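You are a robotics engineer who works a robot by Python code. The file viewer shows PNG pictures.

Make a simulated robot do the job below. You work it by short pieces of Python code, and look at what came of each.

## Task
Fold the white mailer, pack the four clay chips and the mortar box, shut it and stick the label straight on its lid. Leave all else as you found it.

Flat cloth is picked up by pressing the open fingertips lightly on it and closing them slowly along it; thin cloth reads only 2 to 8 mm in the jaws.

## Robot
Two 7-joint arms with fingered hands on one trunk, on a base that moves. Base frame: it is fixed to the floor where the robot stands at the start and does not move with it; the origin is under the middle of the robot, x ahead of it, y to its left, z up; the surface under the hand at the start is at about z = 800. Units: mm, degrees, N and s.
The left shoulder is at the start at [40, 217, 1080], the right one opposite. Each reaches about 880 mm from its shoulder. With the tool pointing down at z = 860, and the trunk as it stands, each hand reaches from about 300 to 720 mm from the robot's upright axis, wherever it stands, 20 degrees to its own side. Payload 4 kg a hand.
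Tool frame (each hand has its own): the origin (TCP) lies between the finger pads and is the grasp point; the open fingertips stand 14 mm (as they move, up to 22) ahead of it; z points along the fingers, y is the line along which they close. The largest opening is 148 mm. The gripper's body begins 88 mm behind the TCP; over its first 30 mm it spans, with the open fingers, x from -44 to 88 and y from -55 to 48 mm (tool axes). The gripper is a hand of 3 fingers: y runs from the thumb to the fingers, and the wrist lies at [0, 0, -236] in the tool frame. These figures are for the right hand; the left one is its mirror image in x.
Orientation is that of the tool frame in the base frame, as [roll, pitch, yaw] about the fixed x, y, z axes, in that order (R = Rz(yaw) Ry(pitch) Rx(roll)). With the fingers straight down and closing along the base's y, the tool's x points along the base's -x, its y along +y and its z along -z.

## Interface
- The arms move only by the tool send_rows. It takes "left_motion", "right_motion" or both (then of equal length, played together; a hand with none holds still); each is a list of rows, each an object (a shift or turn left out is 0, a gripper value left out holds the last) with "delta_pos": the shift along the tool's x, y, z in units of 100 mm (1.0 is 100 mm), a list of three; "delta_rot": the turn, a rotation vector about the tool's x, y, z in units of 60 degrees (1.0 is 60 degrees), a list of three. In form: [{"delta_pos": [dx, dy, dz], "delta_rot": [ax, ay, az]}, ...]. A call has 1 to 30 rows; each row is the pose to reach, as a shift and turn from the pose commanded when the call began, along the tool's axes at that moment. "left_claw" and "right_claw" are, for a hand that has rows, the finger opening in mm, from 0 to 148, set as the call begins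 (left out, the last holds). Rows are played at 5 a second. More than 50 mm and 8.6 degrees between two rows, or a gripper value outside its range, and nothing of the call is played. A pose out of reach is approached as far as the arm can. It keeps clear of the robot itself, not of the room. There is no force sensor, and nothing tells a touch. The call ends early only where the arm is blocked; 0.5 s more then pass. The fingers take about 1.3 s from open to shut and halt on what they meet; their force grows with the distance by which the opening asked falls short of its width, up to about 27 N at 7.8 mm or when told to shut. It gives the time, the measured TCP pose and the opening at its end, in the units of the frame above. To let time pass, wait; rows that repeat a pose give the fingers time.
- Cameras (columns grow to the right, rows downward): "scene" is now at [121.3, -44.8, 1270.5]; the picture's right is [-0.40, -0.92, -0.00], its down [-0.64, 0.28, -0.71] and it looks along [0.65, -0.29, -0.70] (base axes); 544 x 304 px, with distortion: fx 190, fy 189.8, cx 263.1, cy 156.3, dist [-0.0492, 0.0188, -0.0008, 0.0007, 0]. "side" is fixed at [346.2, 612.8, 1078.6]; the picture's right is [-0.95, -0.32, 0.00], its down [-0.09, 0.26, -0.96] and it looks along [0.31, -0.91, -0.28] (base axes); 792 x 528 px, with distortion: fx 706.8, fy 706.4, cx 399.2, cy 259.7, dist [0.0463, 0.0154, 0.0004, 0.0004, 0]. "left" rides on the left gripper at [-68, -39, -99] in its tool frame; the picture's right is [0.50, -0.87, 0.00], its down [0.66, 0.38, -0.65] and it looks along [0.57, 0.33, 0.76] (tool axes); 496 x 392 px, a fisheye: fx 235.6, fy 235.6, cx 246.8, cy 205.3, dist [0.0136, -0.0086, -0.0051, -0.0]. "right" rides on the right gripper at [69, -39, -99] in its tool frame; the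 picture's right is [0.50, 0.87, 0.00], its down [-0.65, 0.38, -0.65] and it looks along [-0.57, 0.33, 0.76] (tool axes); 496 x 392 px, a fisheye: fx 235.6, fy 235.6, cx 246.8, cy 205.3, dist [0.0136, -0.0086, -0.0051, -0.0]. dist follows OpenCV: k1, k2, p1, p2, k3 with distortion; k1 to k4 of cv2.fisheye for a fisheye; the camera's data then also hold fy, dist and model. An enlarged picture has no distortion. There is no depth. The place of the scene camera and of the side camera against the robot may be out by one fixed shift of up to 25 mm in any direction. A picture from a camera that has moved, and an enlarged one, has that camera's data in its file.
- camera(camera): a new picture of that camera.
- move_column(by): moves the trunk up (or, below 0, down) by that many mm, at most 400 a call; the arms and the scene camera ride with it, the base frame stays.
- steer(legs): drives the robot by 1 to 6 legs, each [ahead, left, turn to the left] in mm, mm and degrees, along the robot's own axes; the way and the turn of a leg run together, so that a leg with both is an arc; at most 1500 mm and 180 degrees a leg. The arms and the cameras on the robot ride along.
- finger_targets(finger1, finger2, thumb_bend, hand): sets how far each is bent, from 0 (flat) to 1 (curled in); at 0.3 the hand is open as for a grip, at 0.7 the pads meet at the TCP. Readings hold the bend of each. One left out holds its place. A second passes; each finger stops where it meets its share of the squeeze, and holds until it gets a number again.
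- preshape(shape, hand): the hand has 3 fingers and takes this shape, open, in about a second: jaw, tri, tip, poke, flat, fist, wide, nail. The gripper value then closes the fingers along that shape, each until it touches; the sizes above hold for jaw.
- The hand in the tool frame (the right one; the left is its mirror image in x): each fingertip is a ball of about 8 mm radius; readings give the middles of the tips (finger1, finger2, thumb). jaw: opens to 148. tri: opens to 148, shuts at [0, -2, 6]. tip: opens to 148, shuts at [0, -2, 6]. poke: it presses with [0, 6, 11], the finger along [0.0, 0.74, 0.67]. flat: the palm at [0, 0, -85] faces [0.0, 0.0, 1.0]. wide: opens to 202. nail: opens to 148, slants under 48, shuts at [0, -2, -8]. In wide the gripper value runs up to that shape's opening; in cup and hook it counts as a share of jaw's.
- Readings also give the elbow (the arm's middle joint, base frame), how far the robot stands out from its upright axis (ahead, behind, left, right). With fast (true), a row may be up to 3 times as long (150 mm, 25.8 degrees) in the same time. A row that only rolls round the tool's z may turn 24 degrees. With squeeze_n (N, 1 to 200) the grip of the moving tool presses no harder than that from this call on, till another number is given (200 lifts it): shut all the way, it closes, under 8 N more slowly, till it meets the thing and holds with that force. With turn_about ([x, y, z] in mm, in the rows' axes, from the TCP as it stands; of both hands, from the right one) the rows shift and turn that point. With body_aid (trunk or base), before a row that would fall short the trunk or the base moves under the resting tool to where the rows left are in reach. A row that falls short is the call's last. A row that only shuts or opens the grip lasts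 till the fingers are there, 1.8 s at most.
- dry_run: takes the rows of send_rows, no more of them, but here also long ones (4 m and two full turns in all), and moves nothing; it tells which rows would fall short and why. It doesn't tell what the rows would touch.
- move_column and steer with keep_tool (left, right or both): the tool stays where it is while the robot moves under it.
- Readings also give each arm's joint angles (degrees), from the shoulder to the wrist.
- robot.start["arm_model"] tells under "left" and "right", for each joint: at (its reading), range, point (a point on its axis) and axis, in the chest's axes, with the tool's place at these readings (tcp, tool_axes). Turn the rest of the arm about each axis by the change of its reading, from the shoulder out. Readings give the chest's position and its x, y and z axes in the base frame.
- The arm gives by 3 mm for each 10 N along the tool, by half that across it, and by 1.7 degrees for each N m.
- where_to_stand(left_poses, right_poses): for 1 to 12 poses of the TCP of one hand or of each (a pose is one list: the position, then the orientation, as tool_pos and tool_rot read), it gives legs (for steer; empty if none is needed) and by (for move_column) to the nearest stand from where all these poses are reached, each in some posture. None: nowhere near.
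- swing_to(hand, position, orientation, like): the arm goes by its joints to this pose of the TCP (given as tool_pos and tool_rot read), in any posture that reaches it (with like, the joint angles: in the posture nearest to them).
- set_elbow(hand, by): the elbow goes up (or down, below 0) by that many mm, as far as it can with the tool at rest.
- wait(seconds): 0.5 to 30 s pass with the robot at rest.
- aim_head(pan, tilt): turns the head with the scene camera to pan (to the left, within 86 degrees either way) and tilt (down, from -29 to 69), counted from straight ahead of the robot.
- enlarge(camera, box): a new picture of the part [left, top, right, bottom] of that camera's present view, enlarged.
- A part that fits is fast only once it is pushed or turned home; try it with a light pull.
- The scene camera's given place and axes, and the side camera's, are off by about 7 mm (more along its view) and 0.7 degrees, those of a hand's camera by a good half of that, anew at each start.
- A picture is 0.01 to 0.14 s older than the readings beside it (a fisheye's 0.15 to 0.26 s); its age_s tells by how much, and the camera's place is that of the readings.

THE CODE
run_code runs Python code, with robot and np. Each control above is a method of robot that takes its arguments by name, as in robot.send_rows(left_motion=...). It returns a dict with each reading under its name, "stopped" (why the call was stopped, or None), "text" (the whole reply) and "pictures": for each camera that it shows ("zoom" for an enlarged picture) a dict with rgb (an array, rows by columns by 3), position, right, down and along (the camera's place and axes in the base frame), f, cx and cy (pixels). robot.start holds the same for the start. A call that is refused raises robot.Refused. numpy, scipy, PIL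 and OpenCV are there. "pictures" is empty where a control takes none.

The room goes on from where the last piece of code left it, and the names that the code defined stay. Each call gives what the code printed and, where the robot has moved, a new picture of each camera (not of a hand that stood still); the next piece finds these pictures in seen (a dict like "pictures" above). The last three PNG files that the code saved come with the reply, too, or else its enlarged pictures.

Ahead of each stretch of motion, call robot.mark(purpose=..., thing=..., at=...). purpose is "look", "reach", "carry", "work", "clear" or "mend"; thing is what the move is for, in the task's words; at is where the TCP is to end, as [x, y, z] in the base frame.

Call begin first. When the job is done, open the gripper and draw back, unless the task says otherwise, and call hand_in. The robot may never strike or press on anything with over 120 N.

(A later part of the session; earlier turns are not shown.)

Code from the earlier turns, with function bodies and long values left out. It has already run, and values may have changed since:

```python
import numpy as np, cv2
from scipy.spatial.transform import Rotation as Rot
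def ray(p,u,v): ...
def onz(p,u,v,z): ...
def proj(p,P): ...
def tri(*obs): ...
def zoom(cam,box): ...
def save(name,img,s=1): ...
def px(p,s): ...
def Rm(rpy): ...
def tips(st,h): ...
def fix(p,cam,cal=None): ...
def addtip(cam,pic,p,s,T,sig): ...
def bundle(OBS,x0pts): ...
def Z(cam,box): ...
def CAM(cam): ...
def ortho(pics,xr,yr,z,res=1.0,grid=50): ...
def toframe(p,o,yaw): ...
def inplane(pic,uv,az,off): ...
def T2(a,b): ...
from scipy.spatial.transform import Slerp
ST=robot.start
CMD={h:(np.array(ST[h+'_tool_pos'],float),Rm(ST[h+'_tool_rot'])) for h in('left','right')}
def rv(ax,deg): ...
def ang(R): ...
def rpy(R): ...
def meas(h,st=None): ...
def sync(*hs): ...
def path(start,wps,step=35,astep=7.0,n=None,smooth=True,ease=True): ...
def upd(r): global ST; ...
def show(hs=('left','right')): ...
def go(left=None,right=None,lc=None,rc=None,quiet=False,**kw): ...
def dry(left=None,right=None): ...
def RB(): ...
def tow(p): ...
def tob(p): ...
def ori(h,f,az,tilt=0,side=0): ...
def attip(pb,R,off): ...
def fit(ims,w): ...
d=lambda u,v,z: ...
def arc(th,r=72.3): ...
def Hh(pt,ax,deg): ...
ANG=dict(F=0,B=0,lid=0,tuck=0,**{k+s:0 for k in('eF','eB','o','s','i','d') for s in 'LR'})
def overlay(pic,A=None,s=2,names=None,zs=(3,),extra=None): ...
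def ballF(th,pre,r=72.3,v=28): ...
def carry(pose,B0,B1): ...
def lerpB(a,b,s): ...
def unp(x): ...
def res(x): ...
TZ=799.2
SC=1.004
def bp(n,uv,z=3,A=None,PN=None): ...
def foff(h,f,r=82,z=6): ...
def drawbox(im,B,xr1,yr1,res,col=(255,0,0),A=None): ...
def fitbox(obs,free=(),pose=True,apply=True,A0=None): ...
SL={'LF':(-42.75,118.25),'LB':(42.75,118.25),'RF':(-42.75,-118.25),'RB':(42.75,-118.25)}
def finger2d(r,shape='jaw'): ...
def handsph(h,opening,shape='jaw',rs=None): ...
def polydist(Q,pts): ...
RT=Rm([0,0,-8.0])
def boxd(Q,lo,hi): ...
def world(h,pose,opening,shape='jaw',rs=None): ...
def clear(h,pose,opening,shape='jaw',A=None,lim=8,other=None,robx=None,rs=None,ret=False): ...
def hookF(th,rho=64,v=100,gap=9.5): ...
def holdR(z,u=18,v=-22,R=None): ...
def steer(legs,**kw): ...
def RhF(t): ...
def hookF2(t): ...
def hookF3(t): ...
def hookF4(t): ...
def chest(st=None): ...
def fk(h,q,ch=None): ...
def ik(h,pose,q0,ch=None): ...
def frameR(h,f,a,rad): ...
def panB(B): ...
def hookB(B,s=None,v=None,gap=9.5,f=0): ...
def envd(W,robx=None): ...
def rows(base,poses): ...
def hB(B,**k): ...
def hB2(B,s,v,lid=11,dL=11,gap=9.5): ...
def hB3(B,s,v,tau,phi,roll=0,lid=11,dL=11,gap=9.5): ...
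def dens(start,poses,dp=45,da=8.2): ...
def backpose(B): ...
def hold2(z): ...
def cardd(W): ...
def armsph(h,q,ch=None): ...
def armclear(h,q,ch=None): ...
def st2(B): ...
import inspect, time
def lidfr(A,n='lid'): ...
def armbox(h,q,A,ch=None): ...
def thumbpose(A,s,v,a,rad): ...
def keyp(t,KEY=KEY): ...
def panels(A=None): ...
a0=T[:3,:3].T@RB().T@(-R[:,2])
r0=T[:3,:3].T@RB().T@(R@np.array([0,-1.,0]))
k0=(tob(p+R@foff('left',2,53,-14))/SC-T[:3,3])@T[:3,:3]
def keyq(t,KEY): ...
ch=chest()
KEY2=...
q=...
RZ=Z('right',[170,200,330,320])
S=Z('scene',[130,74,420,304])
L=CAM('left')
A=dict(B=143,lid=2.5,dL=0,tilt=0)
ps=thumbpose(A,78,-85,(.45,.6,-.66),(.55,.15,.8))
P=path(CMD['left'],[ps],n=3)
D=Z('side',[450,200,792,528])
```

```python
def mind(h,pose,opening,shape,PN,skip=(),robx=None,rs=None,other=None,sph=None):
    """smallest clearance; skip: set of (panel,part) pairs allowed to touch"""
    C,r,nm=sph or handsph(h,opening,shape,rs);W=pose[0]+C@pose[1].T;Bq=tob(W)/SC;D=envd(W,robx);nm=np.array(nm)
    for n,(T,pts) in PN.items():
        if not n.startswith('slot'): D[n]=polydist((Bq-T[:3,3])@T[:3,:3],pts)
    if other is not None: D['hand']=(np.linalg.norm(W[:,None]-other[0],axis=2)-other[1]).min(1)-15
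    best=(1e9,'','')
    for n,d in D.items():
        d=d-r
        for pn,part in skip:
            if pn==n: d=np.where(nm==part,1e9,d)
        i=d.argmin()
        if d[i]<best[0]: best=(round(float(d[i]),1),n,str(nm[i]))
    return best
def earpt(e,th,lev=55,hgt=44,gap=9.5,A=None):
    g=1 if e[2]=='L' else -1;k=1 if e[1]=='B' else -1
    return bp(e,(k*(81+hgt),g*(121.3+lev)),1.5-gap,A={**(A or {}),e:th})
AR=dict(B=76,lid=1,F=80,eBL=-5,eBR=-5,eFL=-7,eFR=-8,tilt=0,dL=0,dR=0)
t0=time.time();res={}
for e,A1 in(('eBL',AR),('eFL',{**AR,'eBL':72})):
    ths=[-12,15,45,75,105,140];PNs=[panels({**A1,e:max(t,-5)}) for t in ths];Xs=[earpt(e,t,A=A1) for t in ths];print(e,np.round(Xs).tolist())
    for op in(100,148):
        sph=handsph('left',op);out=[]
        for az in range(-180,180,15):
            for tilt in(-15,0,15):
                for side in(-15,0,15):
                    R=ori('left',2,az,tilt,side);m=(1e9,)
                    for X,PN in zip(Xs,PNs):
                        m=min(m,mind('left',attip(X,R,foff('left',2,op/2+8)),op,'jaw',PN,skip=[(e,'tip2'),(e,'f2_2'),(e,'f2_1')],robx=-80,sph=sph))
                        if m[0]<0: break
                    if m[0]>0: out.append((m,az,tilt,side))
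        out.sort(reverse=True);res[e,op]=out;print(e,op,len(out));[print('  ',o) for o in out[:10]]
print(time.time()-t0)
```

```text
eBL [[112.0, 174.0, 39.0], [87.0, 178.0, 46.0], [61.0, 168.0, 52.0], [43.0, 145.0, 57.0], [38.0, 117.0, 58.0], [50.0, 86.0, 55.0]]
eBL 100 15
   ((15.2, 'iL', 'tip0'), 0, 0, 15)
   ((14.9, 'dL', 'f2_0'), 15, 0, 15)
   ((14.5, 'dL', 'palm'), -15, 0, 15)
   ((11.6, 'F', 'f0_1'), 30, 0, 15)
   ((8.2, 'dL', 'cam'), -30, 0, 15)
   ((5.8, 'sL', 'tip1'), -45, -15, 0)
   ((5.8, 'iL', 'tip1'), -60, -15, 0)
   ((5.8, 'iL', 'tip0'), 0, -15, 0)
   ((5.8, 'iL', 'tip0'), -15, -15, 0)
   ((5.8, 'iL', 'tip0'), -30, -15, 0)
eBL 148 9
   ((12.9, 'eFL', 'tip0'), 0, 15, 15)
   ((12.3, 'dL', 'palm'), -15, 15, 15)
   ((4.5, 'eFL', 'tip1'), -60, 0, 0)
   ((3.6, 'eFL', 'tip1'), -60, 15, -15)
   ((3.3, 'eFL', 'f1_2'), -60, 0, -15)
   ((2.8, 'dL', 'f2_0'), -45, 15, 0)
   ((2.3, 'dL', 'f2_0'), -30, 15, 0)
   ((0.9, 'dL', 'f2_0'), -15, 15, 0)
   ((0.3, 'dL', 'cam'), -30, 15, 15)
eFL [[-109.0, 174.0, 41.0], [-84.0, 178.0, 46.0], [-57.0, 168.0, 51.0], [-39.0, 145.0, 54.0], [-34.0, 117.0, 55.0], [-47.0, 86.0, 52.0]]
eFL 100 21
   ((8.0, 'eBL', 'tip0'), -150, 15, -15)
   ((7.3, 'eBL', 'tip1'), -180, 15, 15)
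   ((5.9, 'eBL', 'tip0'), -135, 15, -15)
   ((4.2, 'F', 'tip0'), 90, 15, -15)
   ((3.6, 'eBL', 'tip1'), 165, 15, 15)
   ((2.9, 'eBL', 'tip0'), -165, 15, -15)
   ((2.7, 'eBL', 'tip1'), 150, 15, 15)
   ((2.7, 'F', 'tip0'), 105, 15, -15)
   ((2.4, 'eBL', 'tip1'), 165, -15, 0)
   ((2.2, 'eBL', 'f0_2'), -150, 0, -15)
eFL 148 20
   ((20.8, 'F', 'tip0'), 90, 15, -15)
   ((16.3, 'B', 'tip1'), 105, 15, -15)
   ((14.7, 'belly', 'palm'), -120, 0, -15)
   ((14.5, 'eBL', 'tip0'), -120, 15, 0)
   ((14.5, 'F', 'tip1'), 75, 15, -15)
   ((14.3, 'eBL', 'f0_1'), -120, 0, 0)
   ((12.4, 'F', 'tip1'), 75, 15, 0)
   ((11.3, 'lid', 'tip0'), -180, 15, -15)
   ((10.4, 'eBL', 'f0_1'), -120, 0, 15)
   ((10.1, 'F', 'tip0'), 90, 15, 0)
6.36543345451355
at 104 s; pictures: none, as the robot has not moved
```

```python
def chs(x,y,hd=0,dz=0):
    Rz=Rm([0,0,hd]);return (np.array([x,y,1080.3+dz])+Rz@np.array([5.2,-3.2,0]),Rz)
def touch(h,pose,n,op,A,pans,parts=('tip2','f2_0','f2_1','f2_2'),shape='jaw',back=40):
    PN=panels(A);C,r,nm=handsph(h,op,shape);m=np.array([k in parts for k in nm]);p=pose[0]-back*n;R=pose[1]
    for it in range(30):
        Bq=tob(p+C[m]@R.T)/SC;d=min((polydist((Bq-PN[k][0][:3,3])@PN[k][0][:3,:3],PN[k][1])-r[m]).min() for k in pans)
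        if d<0.05: break
        p=p+d*n
    return (p,R)
def rollpose(h,o,phi,lev,u,tilt,op=74,daz=0,side=0,A=None):
    g=1 if h=='left' else -1;s='L' if g>0 else 'R'
    A={**(A or {}),'o'+s:o,'s'+s:phi/2,'i'+s:phi/2}
    R=ori(h,2,g*(-90+daz),-tilt,side*g);X=bp('i'+s,(u,g*(203.5+lev)),-8,A=A);n=RB()@panels(A)['i'+s][0][:3,2]
    return A,touch(h,attip(X,R,foff(h,2,op/2+8)),n,op,A,['i'+s],back=15 if o>70 else 40)
AE={**AR,'eBL':73,'eFL':73}
RK=[(0,0,58,-30,78),(20,12,54,-25,68),(45,15,52,-15,55),(70,16,50,-5,43),(91,18,50,0,35),(91,55,48,0,25),(90,90,46,0,17),(88,125,44,0,10)]
for base in((-80,0,0),(-80,0,15),(-110,-40,20)):
    ch=chs(*base);print('base',base)
    for nm_,fA,azA in(('thumbA',2,-20),('f0 A',0,-20),('f1 A',1,-20)):
        ps=attip(earpt('eBL',-12,A=AR),ori('left',fA,azA,0,15),foff('left',fA,58));q,e=ik('left',ps,ST['left_joint angles'],ch);print('  ',nm_,q.round(),'e%.1f'%e,armclear('left',q,ch)['other'])
    q=[70,50,-70,120,-110,80,-20]
    for k in RK[::-1]:
        A,ps=rollpose('left',*k,A={**AE,'eBL':73 if k[0]<40 else 90,'eFL':73 if k[0]<40 else 90});q,e=ik('left',ps,q,ch)
        print('  ',k,tob(ps[0]).round(),q.round(),'e%.1f'%e,armclear('left',q,ch),fk('left',q,ch)[2][3].round(),clear('left',ps,74,'jaw',A,lim=15,robx=base[0]) if base==(-80,0,0) else '')
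```

```text
base (-80, 0, 0)
   thumbA [ 133.    5. -147.  143. -161.   46. -172.] e145.0 231
   f0 A [  87.   44.  -88.  115. -116.   91.  -69.] e0.0 139
   f1 A [ 120.   33. -136.  119.  -90.   47. -172.] e11.5 154
   (88, 125, 44, 0, 10) [ -0. 125.  59.] [  89.   27.  -87.  117. -126.  101.   -5.] e0.0 {'card': 573, 'other': 127, 'table': 236} [ 299.  357. 1075.] eFL:tip1=14.8 eBL:tip0=14.8 oL:tip0=9.8 oL:tip1=9.8 iL:tip2=0 iL:f2_2=6.1
   (90, 90, 46, 0, 17) [ -0. 119.  81.] [  88.   30.  -82.  120. -126.   98.   -3.] e0.0 {'card': 596, 'other': 127, 'table': 246} [ 291.  375. 1072.] eFL:tip1=7.5 eFL:f1_2=10 eBL:tip0=7.5 eBL:f0_2=10 oL:tip1=4.2 oL:tip0=4.2 sL:tip1=5.3 sL:tip0=5.3 iL:tip2=0 iL:f2_2=6.3
   (91, 55, 48, 0, 25) [ -0. 129. 101.] [  85.   36.  -77.  126. -126.   93.   -1.] e0.0 {'card': 636, 'other': 129, 'table': 255} [ 272.  409. 1062.] iL:tip2=0 iL:f2_2=5.1
   (91, 18, 50, 0, 35) [  0. 156. 110.] [  79.   46.  -71.  134. -126.   84.    0.] e0.0 {'card': 693, 'other': 139, 'table': 254} [ 231.  460. 1039.] iL:tip2=0 iL:f2_2=2.5
   (70, 16, 50, -5, 43) [ -5. 201.  99.] [  70.   60.  -68.  142. -125.   70.   -0.] e0.0 {'card': 753, 'other': 168, 'table': 246} [ 162.  516. 1020.] iL:tip2=0 iL:f2_2=0.6
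   (45, 15, 52, -15, 55) [-15. 247.  64.] [  54.   76.  -71.  144. -123.   38.   -3.] e0.6 {'card': 806, 'other': 147, 'table': 229} [  62.  562. 1020.] iL:f2_2=0 iL:tip2=1.3
   (20, 12, 54, -25, 68) [-25. 276.   5.] [  51.   81.  -95.  135. -128.   -2.    1.] e0.1 {'card': 806, 'other': 151, 'table': 219} [  29.  571. 1022.] iL:f2_2=0 iL:f2_1=5
   (0, 0, 58, -30, 78) [-30. 278. -65.] [  39.   72.  -98.  119. -127.  -29.    3.] e0.0 {'card': 806, 'other': 162, 'table': 217} [ 46. 554. 968.] iL:f2_2=0 iL:f2_1=2.7
base (-80, 0, 15)
   thumbA [  71.   20.  -65.  101. -139.  120.   27.] e0.1 98
   f0 A [  88.   24.  -89.  101. -114.   92.  -79.] e0.0 141
   f1 A [ 116.   16. -128.  110.  -90.   45. -172.] e26.9 156
   (88, 125, 44, 0, 10) [ -0. 125.  59.] [  90.   10.  -89.  104. -122.   98.  -14.] e0.0 {'card': 573, 'other': 156, 'table': 236} [ 248.  346. 1084.] 
   (90, 90, 46, 0, 17) [ -0. 119.  81.] [  89.   13.  -84.  107. -122.   95.  -12.] e0.0 {'card': 596, 'other': 157, 'table': 251} [ 240.  365. 1079.] 
   (91, 55, 48, 0, 25) [ -0. 129. 101.] [  87.   19.  -80.  114. -123.   90.  -11.] e0.0 {'card': 636, 'other': 159, 'table': 258} [ 223.  399. 1066.] 
   (91, 18, 50, 0, 35) [  0. 156. 110.] [  81.   28.  -74.  122. -123.   83.  -10.] e0.0 {'card': 693, 'other': 165, 'table': 255} [ 187.  447. 1035.] 
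   (70, 16, 50, -5, 43) [ -5. 201.  99.] [  72.   40.  -70.  130. -122.   74.  -11.] e0.0 {'card': 753, 'other': 168, 'table': 246} [ 127.  498. 1000.] 
   (45, 15, 52, -15, 55) [-15. 247.  64.] [  56.   54.  -66.  134. -117.   53.  -19.] e0.0 {'card': 811, 'other': 148, 'table': 230} [ 31. 540. 958.] 
   (20, 12, 54, -25, 68) [-25. 276.   5.] [ 34.  59. -60. 127. -93.  31. -50.] e0.1 {'card': 834, 'other': 151, 'table': 219} [-50. 542. 915.] 
   (0, 0, 58, -30, 78) [-30. 278. -65.] [ 10.  49. -43. 112. -71.  39. -93.] e0.1 {'card': 834, 'other': 162, 'table': 217} [-98. 489. 834.] 
base (-110, -40, 20)
   thumbA [  76.   17.  -70.   88. -133.  114.   17.] e0.0 125
   f0 A [  88.   19.  -89.   88. -111.   93.  -93.] e0.0 145
   f1 A [ 117.   12. -132.  106.  -90.   39. -172.] e46.7 162
   (88, 125, 44, 0, 10) [ -0. 125.  59.] [  91.    8.  -90.   94. -119.   97.  -26.] e0.0 {'card': 573, 'other': 177, 'table': 236} [ 192.  321. 1087.] 
   (90, 90, 46, 0, 17) [ -0. 119.  81.] [  89.   11.  -85.   98. -118.   93.  -25.] e0.0 {'card': 596, 'other': 180, 'table': 252} [ 183.  340. 1081.] 
   (91, 55, 48, 0, 25) [ -0. 129. 101.] [  87.   17.  -80.  103. -118.   89.  -24.] e0.0 {'card': 636, 'other': 185, 'table': 261} [ 164.  374. 1068.] 
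   (91, 18, 50, 0, 35) [  0. 156. 110.] [  81.   26.  -74.  111. -117.   82.  -24.] e0.0 {'card': 693, 'other': 182, 'table': 257} [ 127.  418. 1036.] 
   (70, 16, 50, -5, 43) [ -5. 201.  99.] [  73.   37.  -69.  118. -114.   74.  -27.] e0.0 {'card': 753, 'other': 169, 'table': 246} [  69.  463. 1000.] 
   (45, 15, 52, -15, 55) [-15. 247.  64.] [  57.   48.  -63.  121. -104.   58.  -38.] e0.0 {'card': 811, 'other': 148, 'table': 230} [-16. 494. 950.] 
   (20, 12, 54, -25, 68) [-25. 276.   5.] [ 35.  51. -53. 115. -85.  47. -67.] e0.0 {'card': 824, 'other': 151, 'table': 219} [-90. 484. 890.] 
   (0, 0, 58, -30, 78) [-30. 278. -65.] [ 20.  44. -44. 100. -72.  53. -98.] e0.0 {'card': 824, 'other': 162, 'table': 217} [-117.  438.  826.]
at 104 s; pictures: none, as the robot has not moved
```

```python
def chk(h,P,op,shape,Afun,ch=None,q=None,every=1,lim=12,robx=None,other=None):
    q=ST[h+'_joint angles'] if q is None else q;ch=ch or chest()
    for i,ps in enumerate(P):
        q,e=ik(h,ps,q,ch)
        if i%every==0 or i==len(P)-1:
            A=Afun(i) if callable(Afun) else Afun;ac=armclear(h,q,ch)
            print(i,tob(ps[0]).round(),q.round(),'e%.1f'%e,'oth',ac['other'],'card',ac['card'],armbox(h,q,A,ch),clear(h,ps,op,shape,A,lim=lim,robx=robx,other=other))
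    return q
KEY3=[(143,2.5,0,78,-85,(.45,.6,-.66),(.55,.15,.8),0),(118,4,0,98,-70,(.55,.57,-.62),(.55,.1,.8),0),(93,2,0,116,-25,(.62,.56,-.55),(.55,.05,.8),0),(72,0,0,135,50,(.72,.5,-.48),(.55,0,.8),0)]
Pa=dens(CMD['left'],[keyq(t,KEY3)[1] for t in np.linspace(0,3,12)[1:]])
Rear=ori('left',0,-20,0,15)
sl=Slerp([0,1],Rot.from_matrix([Pa[-1][1],Rear]));print('turn',ang(Pa[-1][1].T@Rear))
PreEar=(tow([55,262,135]),Rear)
Pb=path(Pa[-1],[(tow([215,140,135]),sl(.25).as_matrix()),(tow([185,265,160]),sl(.6).as_matrix()),(tow([110,285,150]),sl(.85).as_matrix()),PreEar],step=40,ease=False)
print(len(Pa),len(Pb))
q=ST['left_joint angles']
for ps in Pa: q,e=ik('left',ps,q)
chk('left',Pb,47,'nail',{**AR,'B':77},q=q,lim=30);
print(clear('left',PreEar,148,'jaw',AR,lim=40))
dry(left=Pa+Pb);
```

```text
turn 49.71197343467379
11 10
0 [179.  74. 100.] [  78.   32.  -74.   70.  -81.  102. -132.] e0.0 oth 59 card 751 (138, 'dL') lid:f2_2=27.8 lid:f2_1=29.8
1 [197. 105. 119.] [  81.   36.  -75.   72.  -83.  104. -131.] e0.0 oth 80 card 773 (163, 'dL') 
2 [212. 135. 133.] [  84.   40.  -76.   73.  -85.  107. -131.] e0.0 oth 98 card 773 (186, 'dL') 
3 [221. 170. 144.] [  86.   45.  -77.   77.  -87.  108. -128.] e0.0 oth 116 card 773 (207, 'dL') 
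4 [215. 216. 153.] [  89.   52.  -77.   86.  -90.  108. -124.] e0.0 oth 138 card 773 (221, 'dL') 
5 [197. 255. 159.] [  90.   59.  -77.   96.  -92.  108. -117.] e0.0 oth 161 card 773 (227, 'dL') 
6 [168. 272. 159.] [  91.   63.  -75.  107.  -95.  106. -107.] e0.0 oth 177 card 773 (216, 'dL') 
7 [127. 283. 153.] [ 92.  66. -74. 121. -98. 104. -93.] e0.0 oth 189 card 773 (200, 'dL') 
8 [ 91. 282. 146.] [  92.   65.  -73.  131. -102.  104.  -80.] e0.0 oth 189 card 773 (185, 'dL') 
9 [ 55. 262. 135.] [  93.   59.  -73.  140. -107.  104.  -63.] e0.0 oth 171 card 752 (165, 'dL') 

every row is in reach
left fingertips at the last pose, as now bent (base frame): [[366.0, 195.0, 941.0], [317.0, 215.0, 934.0], [323.0, 163.0, 947.0]]
at 104 s; pictures: scene, side
```

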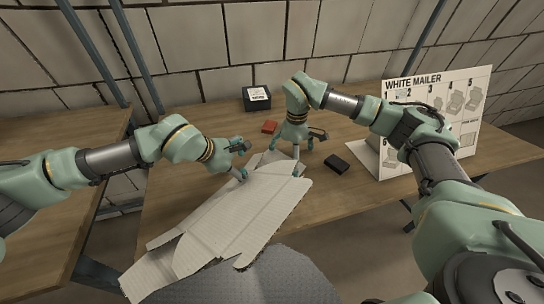

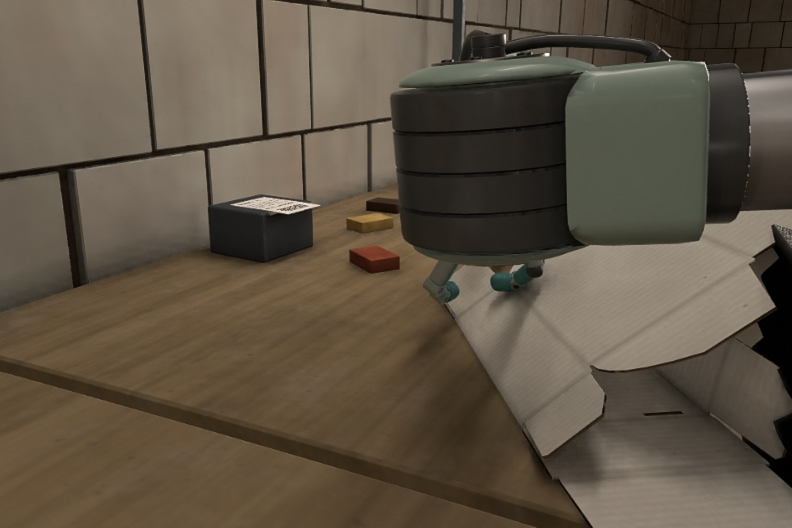

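```python
Rf=ori('right',2,-90)
pr=CMD['right'];Rup=(pr[0]+[0,0,28],pr[1])
Pr=path(Rup,[(tow([-12,-235,100]),pr[1]),(tow([-5,-50,105]),Rf)],n=8)
chk('right',Pr,84,'jaw',{**AR,'B':80},every=2,lim=20)
robot.mark(purpose='clear',thing='back wall of the white mailer',at=Pb[8][0].round().tolist())
go(left=Pa+Pb[:1],right=[pr]*len(Pa)+[Rup],quiet=True)
robot.mark(purpose='reach',thing='left ears of the white mailer',at=Pb[8][0].round().tolist())
go(left=Pb[1:9],right=Pr,rc=84)
steer([[-100,-20,15]],keep_tool='both');show()
```

```text
0 [ -13. -269.   59.] [  81.   51.  -74.   99. -141.  126.   85.] e0.0 oth 537 card 63 (117, 'dR') 
2 [ -12. -229.  101.] [  86.   49.  -74.  104. -140.  133.   88.] e0.0 oth 523 card 68 (125, 'tuck') 
4 [  -9. -153.  104.] [  85.   43.  -72.  112. -138.  134.   92.] e0.0 oth 473 card 64 (94, 'tuck') 
6 [ -6. -79. 105.] [  84.   35.  -71.  117. -138.  135.   97.] e0.0 oth 423 card 80 (85, 'tuck') 
7 [ -5. -50. 105.] [  84.   31.  -71.  118. -138.  136.   99.] e0.0 oth 404 card 93 (85, 'tuck') 
t 110.5
left pos [358.3 223.3 947.5] err [-2.4 -1.   2.7] aerr 0.4 open 47.6 q [94.7, 65.7, -74.9, 132.3, -100.5, 103.1, -78.5] 
   tips(box) [[118.7, 272.9, 154.8], [85.3, 314.6, 147.5], [65.6, 266.9, 164.7]]
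right pos [ 421.5 -116.4  907.5] err [-2.8 -0.9  3.3] aerr 0.6 open 83.1 q [85.3, 31.2, -70.7, 120.3, -136.5, 135.7, 101.1] 
   tips(box) [[-51.0, -25.5, 101.6], [35.6, -24.4, 102.2], [-7.5, -99.1, 102.8]]
steer None [-80.2, -33.6, 15.0] 113.3
left pos [360.4 222.  945.5] err [-2.4 -1.   2.7] aerr 0.4 open 47.6 q [96.4, 38.9, -82.6, 97.0, -103.8, 105.9, -104.2] 
   tips(box) [[119.9, 270.7, 153.0], [86.7, 312.5, 145.3], [66.7, 265.0, 162.6]]
right pos [ 422.9 -116.2  906.5] err [-2.8 -0.9  3.3] aerr 0.6 open 83.1 q [86.2, 43.1, -72.1, 110.4, -137.2, 133.1, 96.0] 
   tips(box) [[-49.6, -25.8, 100.5], [37.0, -25.0, 101.3], [-6.3, -99.5, 101.8]]
at 113 s; pictures: scene, right, left, side
```

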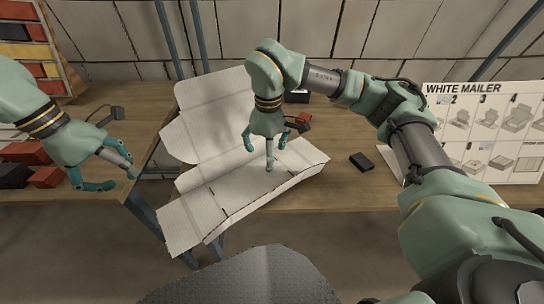

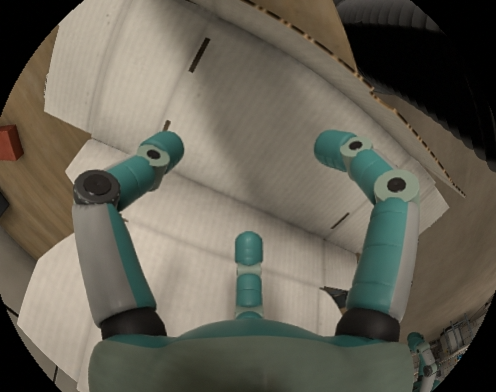

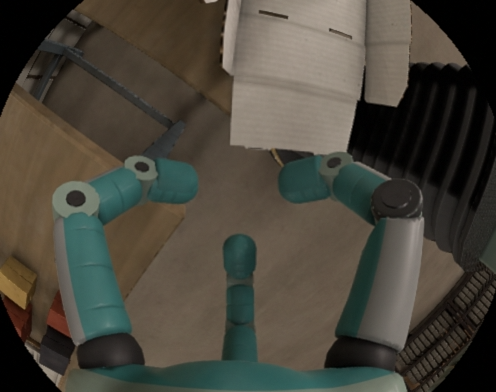

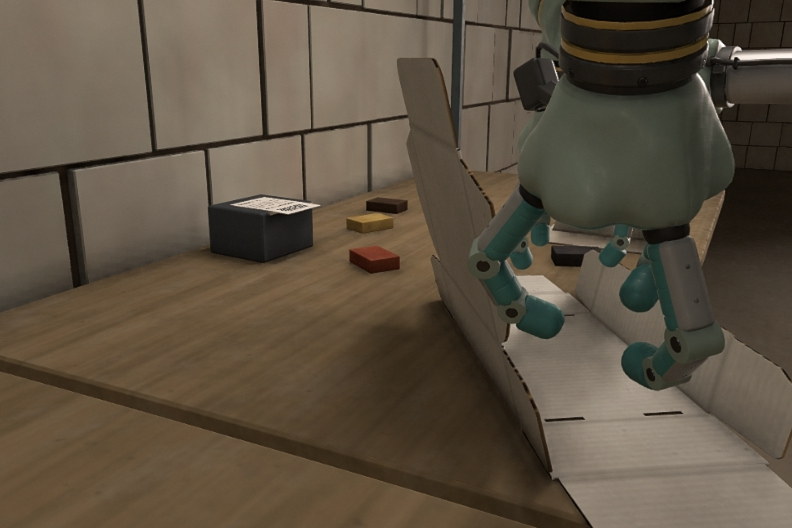

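```python
sync('left','right')
def envd(W,robx=None):
    Q=(W-[351.6,181.5,0])@RT;x,y,hd=ST['robot x, y, heading'] if not isinstance(robx,(tuple,list)) else robx
    Qb=(W-[x,y,0])@Rm([0,0,hd])-[5.5,2.6,0]
    return {'table':boxd(Q,[-2,-1500,TZ-30],[690,4.5,TZ]),'other':boxd(Q,[-8,96,700],[700,900,882]),'belly':boxd(Qb,[-100,-85,0],[165,85,890])-70,'wall':700-Q[:,0]}
ANG.update(AR)
S=Z('scene',[130,55,350,270]);save('a.png',overlay(S,s=2.5),1)
D=Z('side',[380,200,792,528]);save('b.png',overlay(D,s=1.5),1)
L=Z('left',[190,0,440,170]);save('c.png',overlay(L,s=2.5),1)
```

```text
at 113 s; pictures: a.png, b.png, c.png
```

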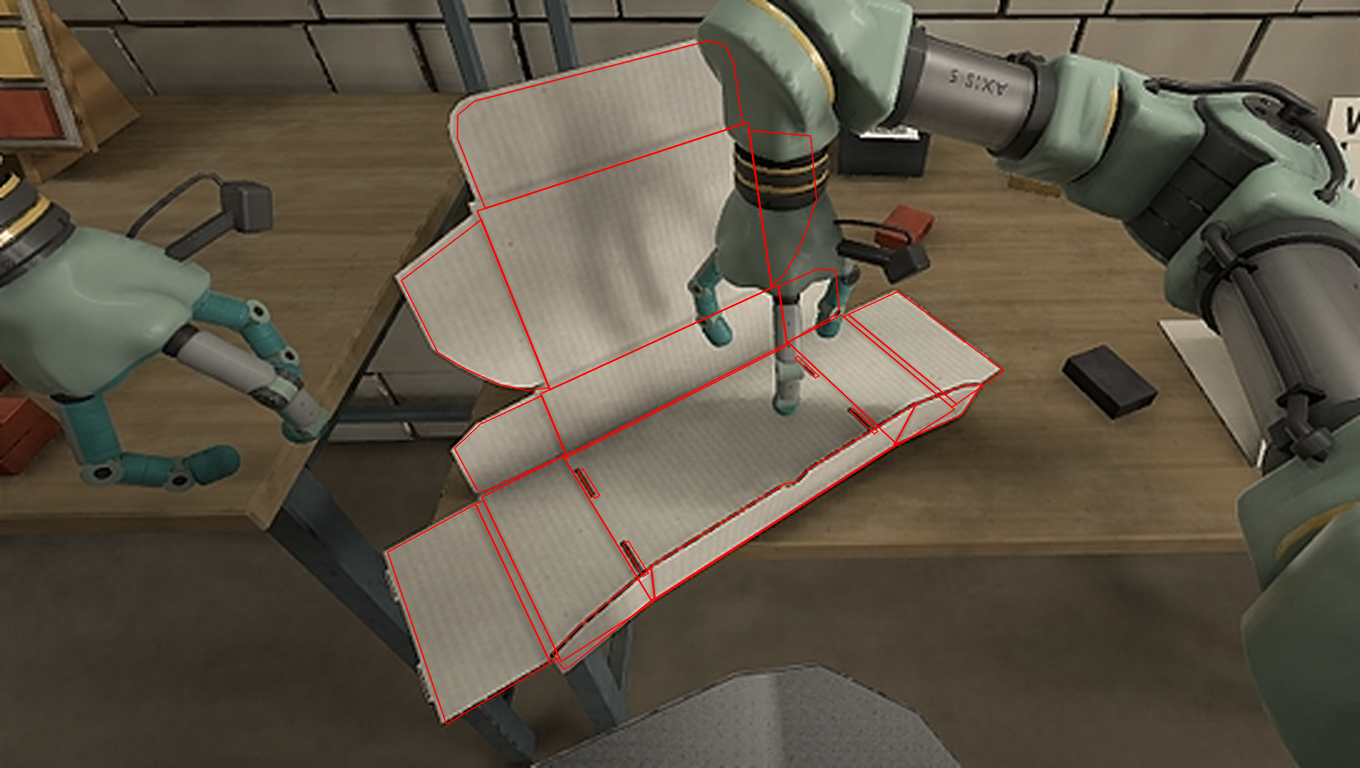

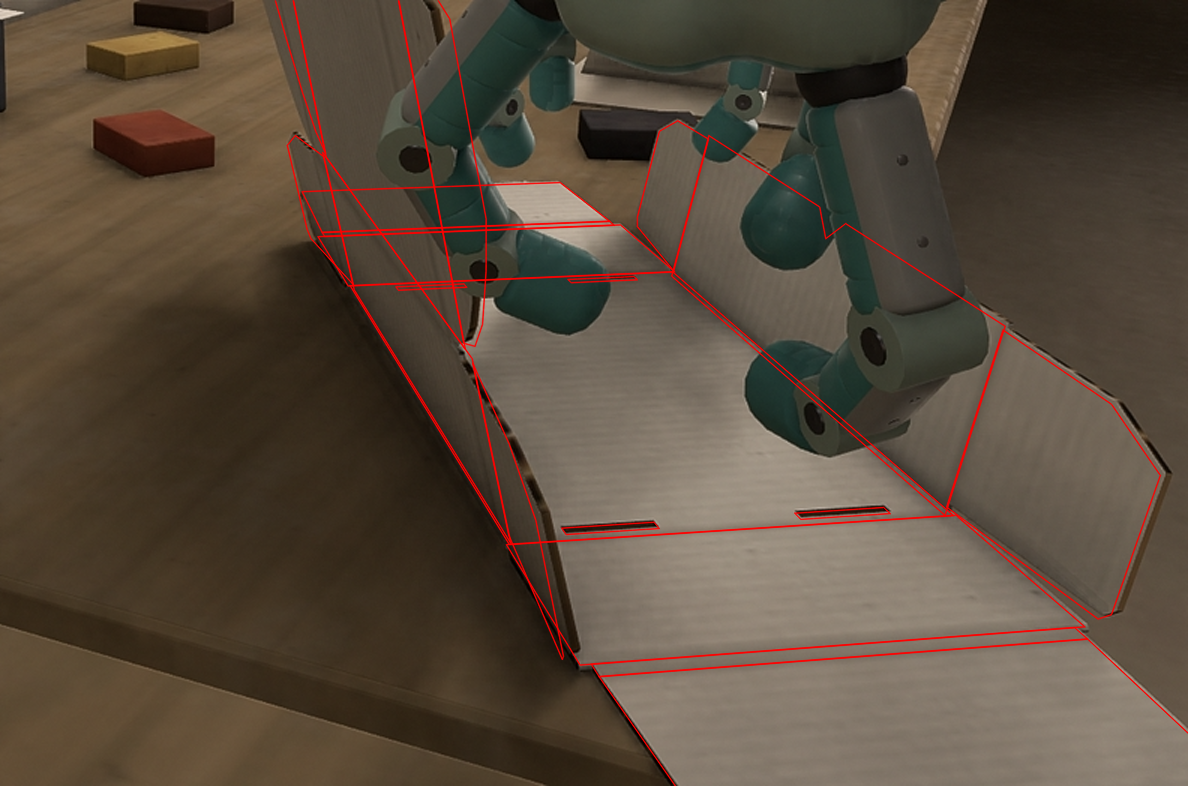

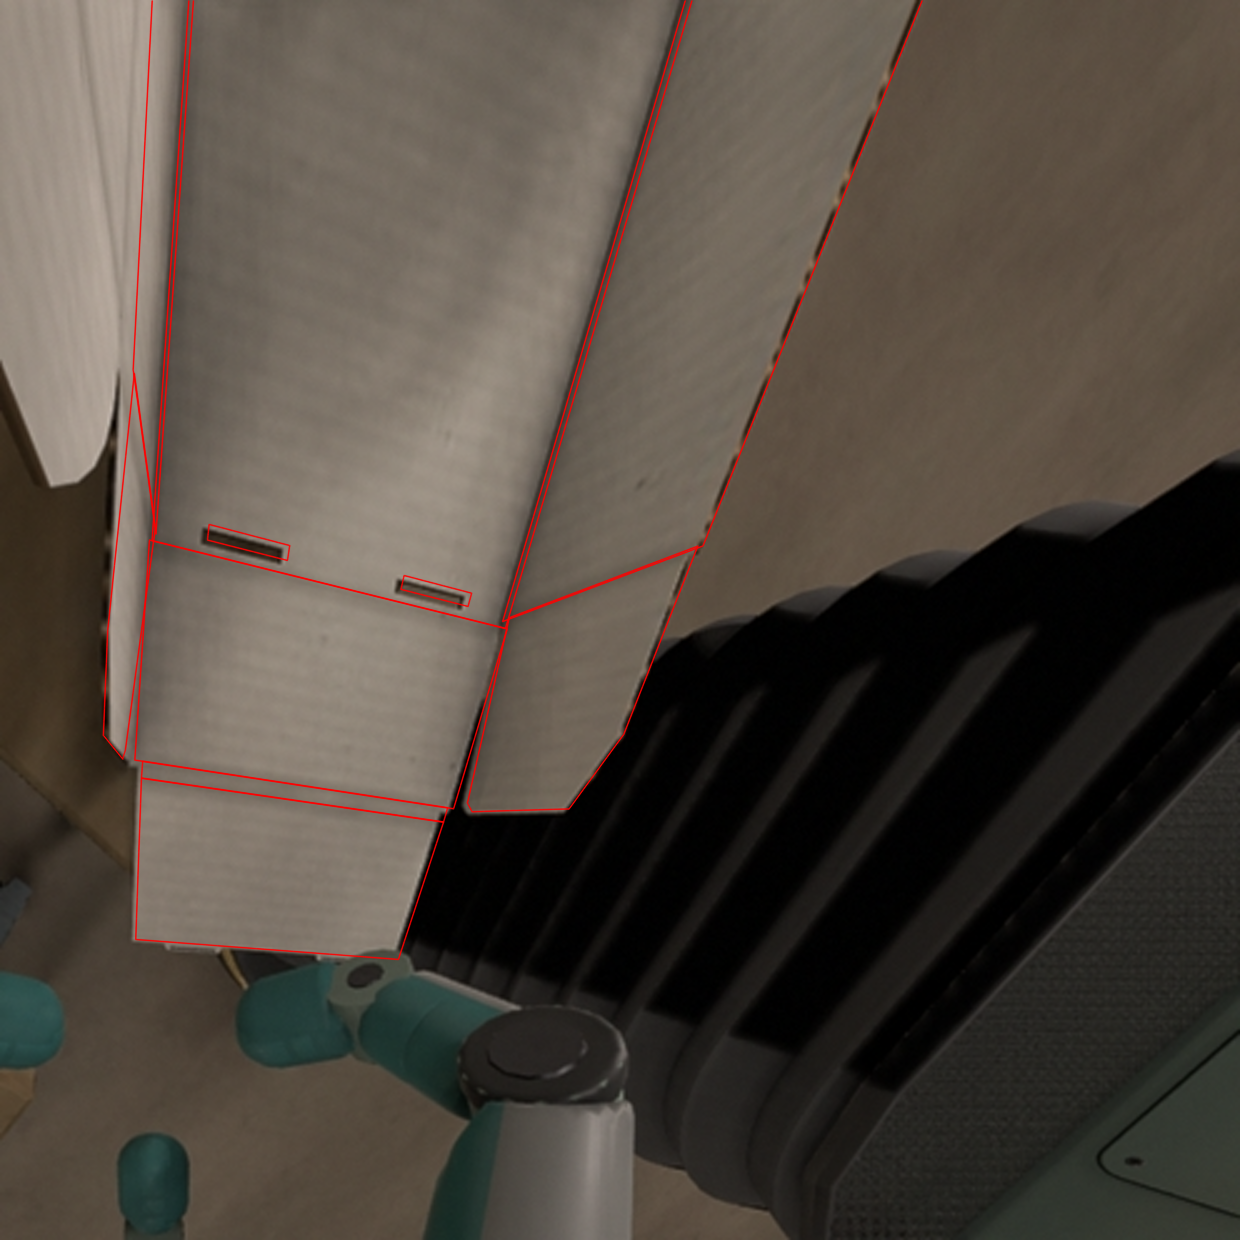

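```python
obs=[(S,2.5,(586,483),'base',SL['LB'],3),(S,2.5,(633,557),'base',SL['LF'],3),(S,2.5,(806,366),'base',SL['RB'],3),(S,2.5,(861,419),'base',SL['RF'],3),
(S,2.5,(384,552),'iL',(75.5,274.3),3),(S,2.5,(442,722),'iL',(-75.5,274.3),3),(S,2.5,(898,290),'iR',(75.5,-274.3),3),(S,2.5,(1002,369),'iR',(-75.5,-274.3),3),
(S,2.5,(396,276),'dL',(281,177),3),(S,2.5,(470,203),'lid',(309.5,114),3),(S,2.5,(453,449),'eBL',(135,198),3),
(D,1.5,(610,528),'base',SL['LB'],3),(D,1.5,(842,513),'base',SL['LF'],3),(D,1.5,(1163,473),'eFL',(-136,198),3),(D,1.5,(552,512),'eBL',(135,198),3),(D,1.5,(677,120),'eFR',(-136,-198),3),(D,1.5,(294,133),'eBR',(135,-198),3),(D,1.5,(1004,325),'F',(-153.3,122),3),
(L,2.5,(242,545),'base',SL['LB'],3),(L,2.5,(430,594),'base',SL['LF'],3),(L,2.5,(132,941),'iL',(75.5,274.3),3),(L,2.5,(568,810),'eFL',(-136,198),3)]
fitbox(obs,free=['B','lid','F','eBL','eFL','eBR','eFR']);
print('other corner',onz(S,px((247,515),2.5),881))
AR={**ANG}
```

```text
fit [407.1 -67. ] yaw 26.68 {'B': np.float64(82.4), 'lid': np.float64(-15.0), 'F': np.float64(80.1), 'eBL': np.float64(-5.2), 'eFL': np.float64(-8.7), 'eBR': np.float64(-5.6), 'eFR': np.float64(-15.8)} res mm [0.9 0.2 1.5 1.1 1.5 1.2 2.5 1.1 0.7 3.  1.6 1.3 1.2 1.5 1.2 8.2 4.7 1.1 1.4 1.5 0.2 0.6]
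Traceback (most recent call last):
  File "code84", line 8, in <module>
    print('other corner',onz(S,px((247,515),2.5),881))
                         ~~~^^^^^^^^^^^^^^^^^^^^^^^^^
TypeError: onz() missing 1 required positional argument: 'z'
at 113 s; pictures: none, as the robot has not moved
```

```python
obs[15]=(D,1.5,(677,120),'eFR',(-148,-173),3);obs[16]=(D,1.5,(294,133),'eBR',(147,-173),3)
obs+=[(S,2.5,(540,393),'B',(152,122),3),(D,1.5,(470,355),'B',(152,122),3)]
ANG.update(B=75,lid=0)
fitbox(obs,free=['B','lid','F','eBL','eFL','eBR','eFR']);
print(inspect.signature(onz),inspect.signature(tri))
print('other corner',onz(S,*px((247,515),2.5),881))
AR={**ANG}
save('a.png',overlay(S,s=2.5),1);save('b.png',overlay(D,s=1.5),1)
```

```text
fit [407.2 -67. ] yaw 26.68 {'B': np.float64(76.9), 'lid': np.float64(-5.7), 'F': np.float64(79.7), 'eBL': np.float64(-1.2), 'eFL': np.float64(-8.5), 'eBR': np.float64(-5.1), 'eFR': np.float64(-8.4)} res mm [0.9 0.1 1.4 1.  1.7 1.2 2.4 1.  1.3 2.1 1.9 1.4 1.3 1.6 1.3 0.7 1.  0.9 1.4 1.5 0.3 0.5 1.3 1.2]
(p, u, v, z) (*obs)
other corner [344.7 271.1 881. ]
at 113 s; pictures: a.png, b.png
```

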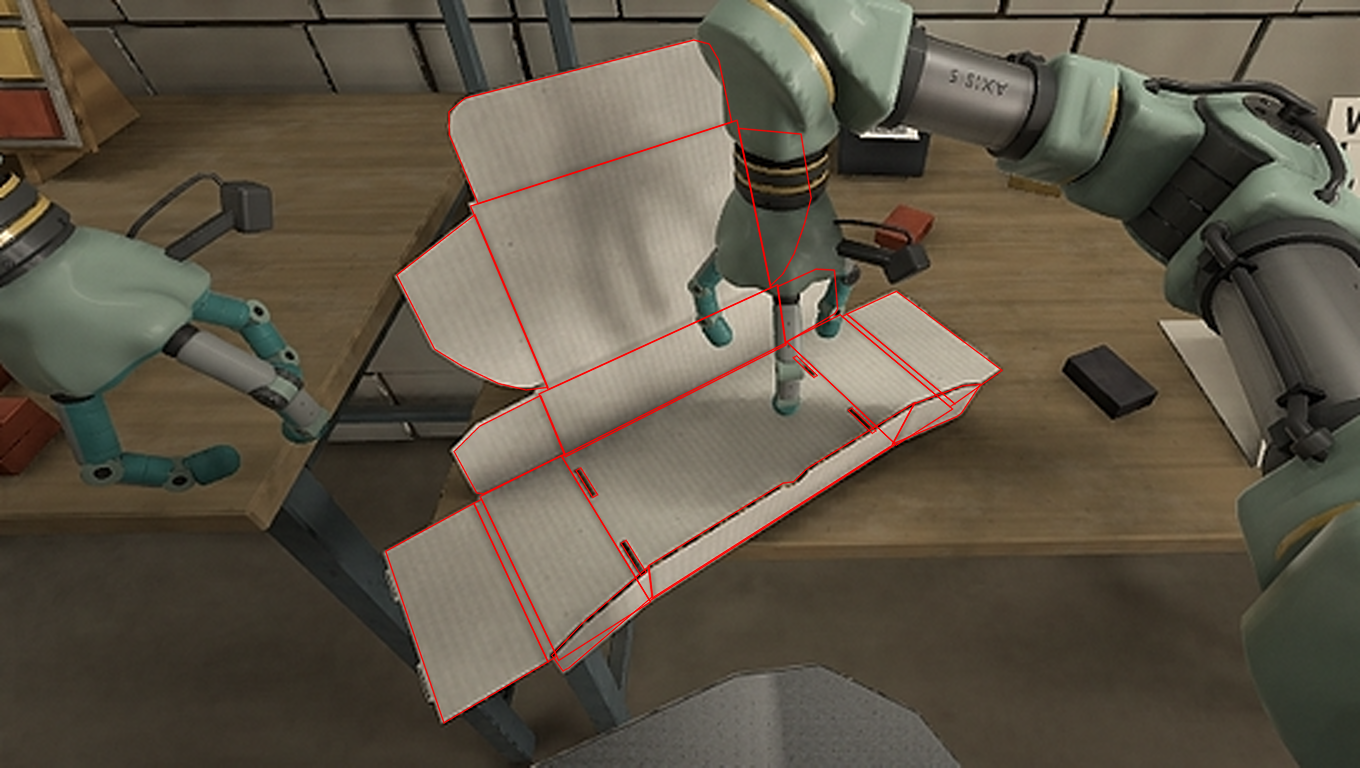

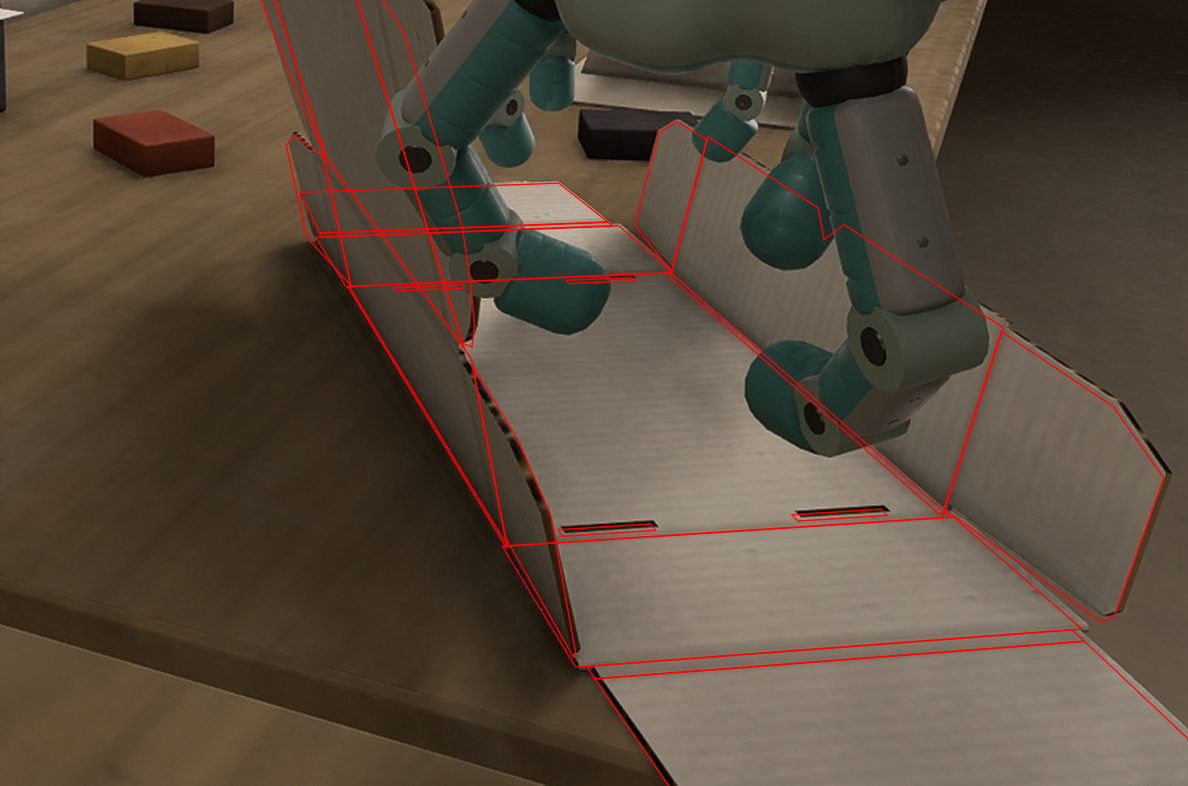

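```python
OC=(np.array([344.7,271.1,0])-[351.6,181.5,0])@RT;print(OC)
def envd(W,robx=None):
    Q=(W-[351.6,181.5,0])@RT;x,y,hd=ST['robot x, y, heading'] if not isinstance(robx,(tuple,list)) else robx
    Qb=(W-[x,y,0])@Rm([0,0,hd])-[5.5,2.6,0]
    return {'table':boxd(Q,[-2,-1500,TZ-30],[690,4.5,TZ]),'other':boxd(Q,[OC[0]-2,OC[1]-2,300],[700,900,882]),'belly':boxd(Qb,[-100,-85,0],[165,85,890])-70,'wall':700-Q[:,0]}
Rf=ori('right',2,-90)
def floorhold(h,z,u=-5,v=-45,R=None): return (tow([u,v,z+6]),R)
HR=floorhold('right',13,R=Rf);OR=world('right',HR,84)
OP=100;sph=handsph('left',OP)
def search(h,e,f,A1,other,azs,tilts,sides,lev=55,hgt=46,n=8):
    ths=[-14,15,45,75,105,140];PNs=[panels({**A1,e:max(t,A1[e])}) for t in ths];Xs=[earpt(e,t,lev,hgt,A=A1) for t in ths];out=[];sph=handsph(h,OP)
    for az in azs:
        for tilt in tilts:
            for side in sides:
                R=ori(h,f,az,tilt,side);m=(1e9,);pen=1e9
                for X,PN in zip(Xs,PNs):
                    ps=attip(X,R,foff(h,f,OP/2+8))
                    m=min(m,mind(h,ps,OP,'jaw',PN,skip=[(e,'tip%d'%f),(e,'f%d_2'%f),(e,'f%d_1'%f)],sph=sph,other=other))
                    if m[0]<0: break
                    pen=min(pen,mind(h,ps,OP,'jaw',{e:PN[e]},sph=sph)[0])
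                if m[0]>0: out.append((m,az,tilt,side,pen))
    out.sort(key=lambda o:-(min(o[0][0],16)+min(o[4],0)));[print('  ',o) for o in out[:n]]
search('left','eBL',0,AR,OR,range(-50,21,10),(-8,0,8,16),(0,8,16,24))
print()
search('left','eFL',2,{**AR,'eBL':74},OR,range(-190,-109,10),(0,8,16,24,32),(-24,-16,-8,0,8))
```

```text
[-19.3  87.8   0. ]
   ((15.2, 'dL', 'f0_0'), -10, 0, 16, -0.4)
   ((14.9, 'dL', 'f0_0'), -20, 0, 16, -0.9)
   ((14.0, 'dL', 'cam'), 0, 0, 16, -0.2)
   ((14.3, 'dL', 'f0_0'), -30, 0, 16, -1.6)
   ((13.7, 'dL', 'f0_0'), -40, 0, 16, -2.6)
   ((11.1, 'iL', 'tip1'), -50, -8, 16, -0.9)
   ((9.9, 'iL', 'tip1'), -10, 0, 24, 0.0)
   ((9.9, 'iL', 'tip1'), 0, 0, 24, 0.0)

   ((16.1, 'F', 'f2_1'), -140, 24, -16, -8.9)
   ((14.5, 'eBL', 'tip0'), -150, 16, -24, -8.3)
   ((15.2, 'F', 'f2_1'), -150, 24, -16, -9.5)
   ((12.1, 'eBL', 'tip0'), -160, 16, -24, -6.5)
   ((15.7, 'hand', 'cam'), -130, 24, -16, -10.2)
   ((15.0, 'F', 'f2_1'), -160, 24, -16, -10.0)
   ((13.8, 'eBL', 'tip0'), -140, 16, -24, -9.9)
   ((13.1, 'belly', 'f1_1'), -120, 24, -16, -9.2)
at 113 s; pictures: none, as the robot has not moved
```

```python
search('left','eFL',2,{**AR,'eBL':74},OR,range(-140,-69,10),(-16,-8,0,8),(-24,-16,-8,0,8))
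print()
search('left','eBL',2,AR,OR,range(-110,-39,10),(-16,-8,0,8),(-16,-8,0,8,16,24))
```

```text
((6.3, 'belly', 'f1_1'), -100, -16, 0, -4.1)
   ((9.6, 'eBL', 'tip0'), -100, -8, 8, -7.9)
   ((6.4, 'belly', 'f1_1'), -100, -8, 0, -4.8)
   ((3.0, 'belly', 'f1_1'), -100, -16, -8, -1.5)
   ((9.6, 'eBL', 'f0_2'), -100, 0, 8, -9.0)
   ((3.7, 'eBL', 'f0_2'), -130, 0, -8, -3.6)
   ((6.9, 'belly', 'f1_1'), -100, 0, 0, -6.9)
   ((0.7, 'eBL', 'f0_1'), -130, -8, -8, -1.1)

   ((10.3, 'dL', 'f2_0'), -40, -8, 8, -1.6)
   ((6.8, 'dL', 'cam'), -50, -8, 8, -1.7)
   ((4.8, 'iL', 'tip0'), -40, -8, 16, -0.6)
   ((5.8, 'iL', 'tip0'), -50, -16, 8, -2.5)
   ((5.5, 'dL', 'f2_0'), -40, 0, 8, -2.2)
   ((6.3, 'iL', 'tip1'), -60, -16, 0, -4.7)
   ((6.3, 'sL', 'tip1'), -50, -16, 0, -4.7)
   ((6.3, 'oL', 'tip1'), -40, -16, 0, -4.8)
at 113 s; pictures: none, as the robot has not moved
```

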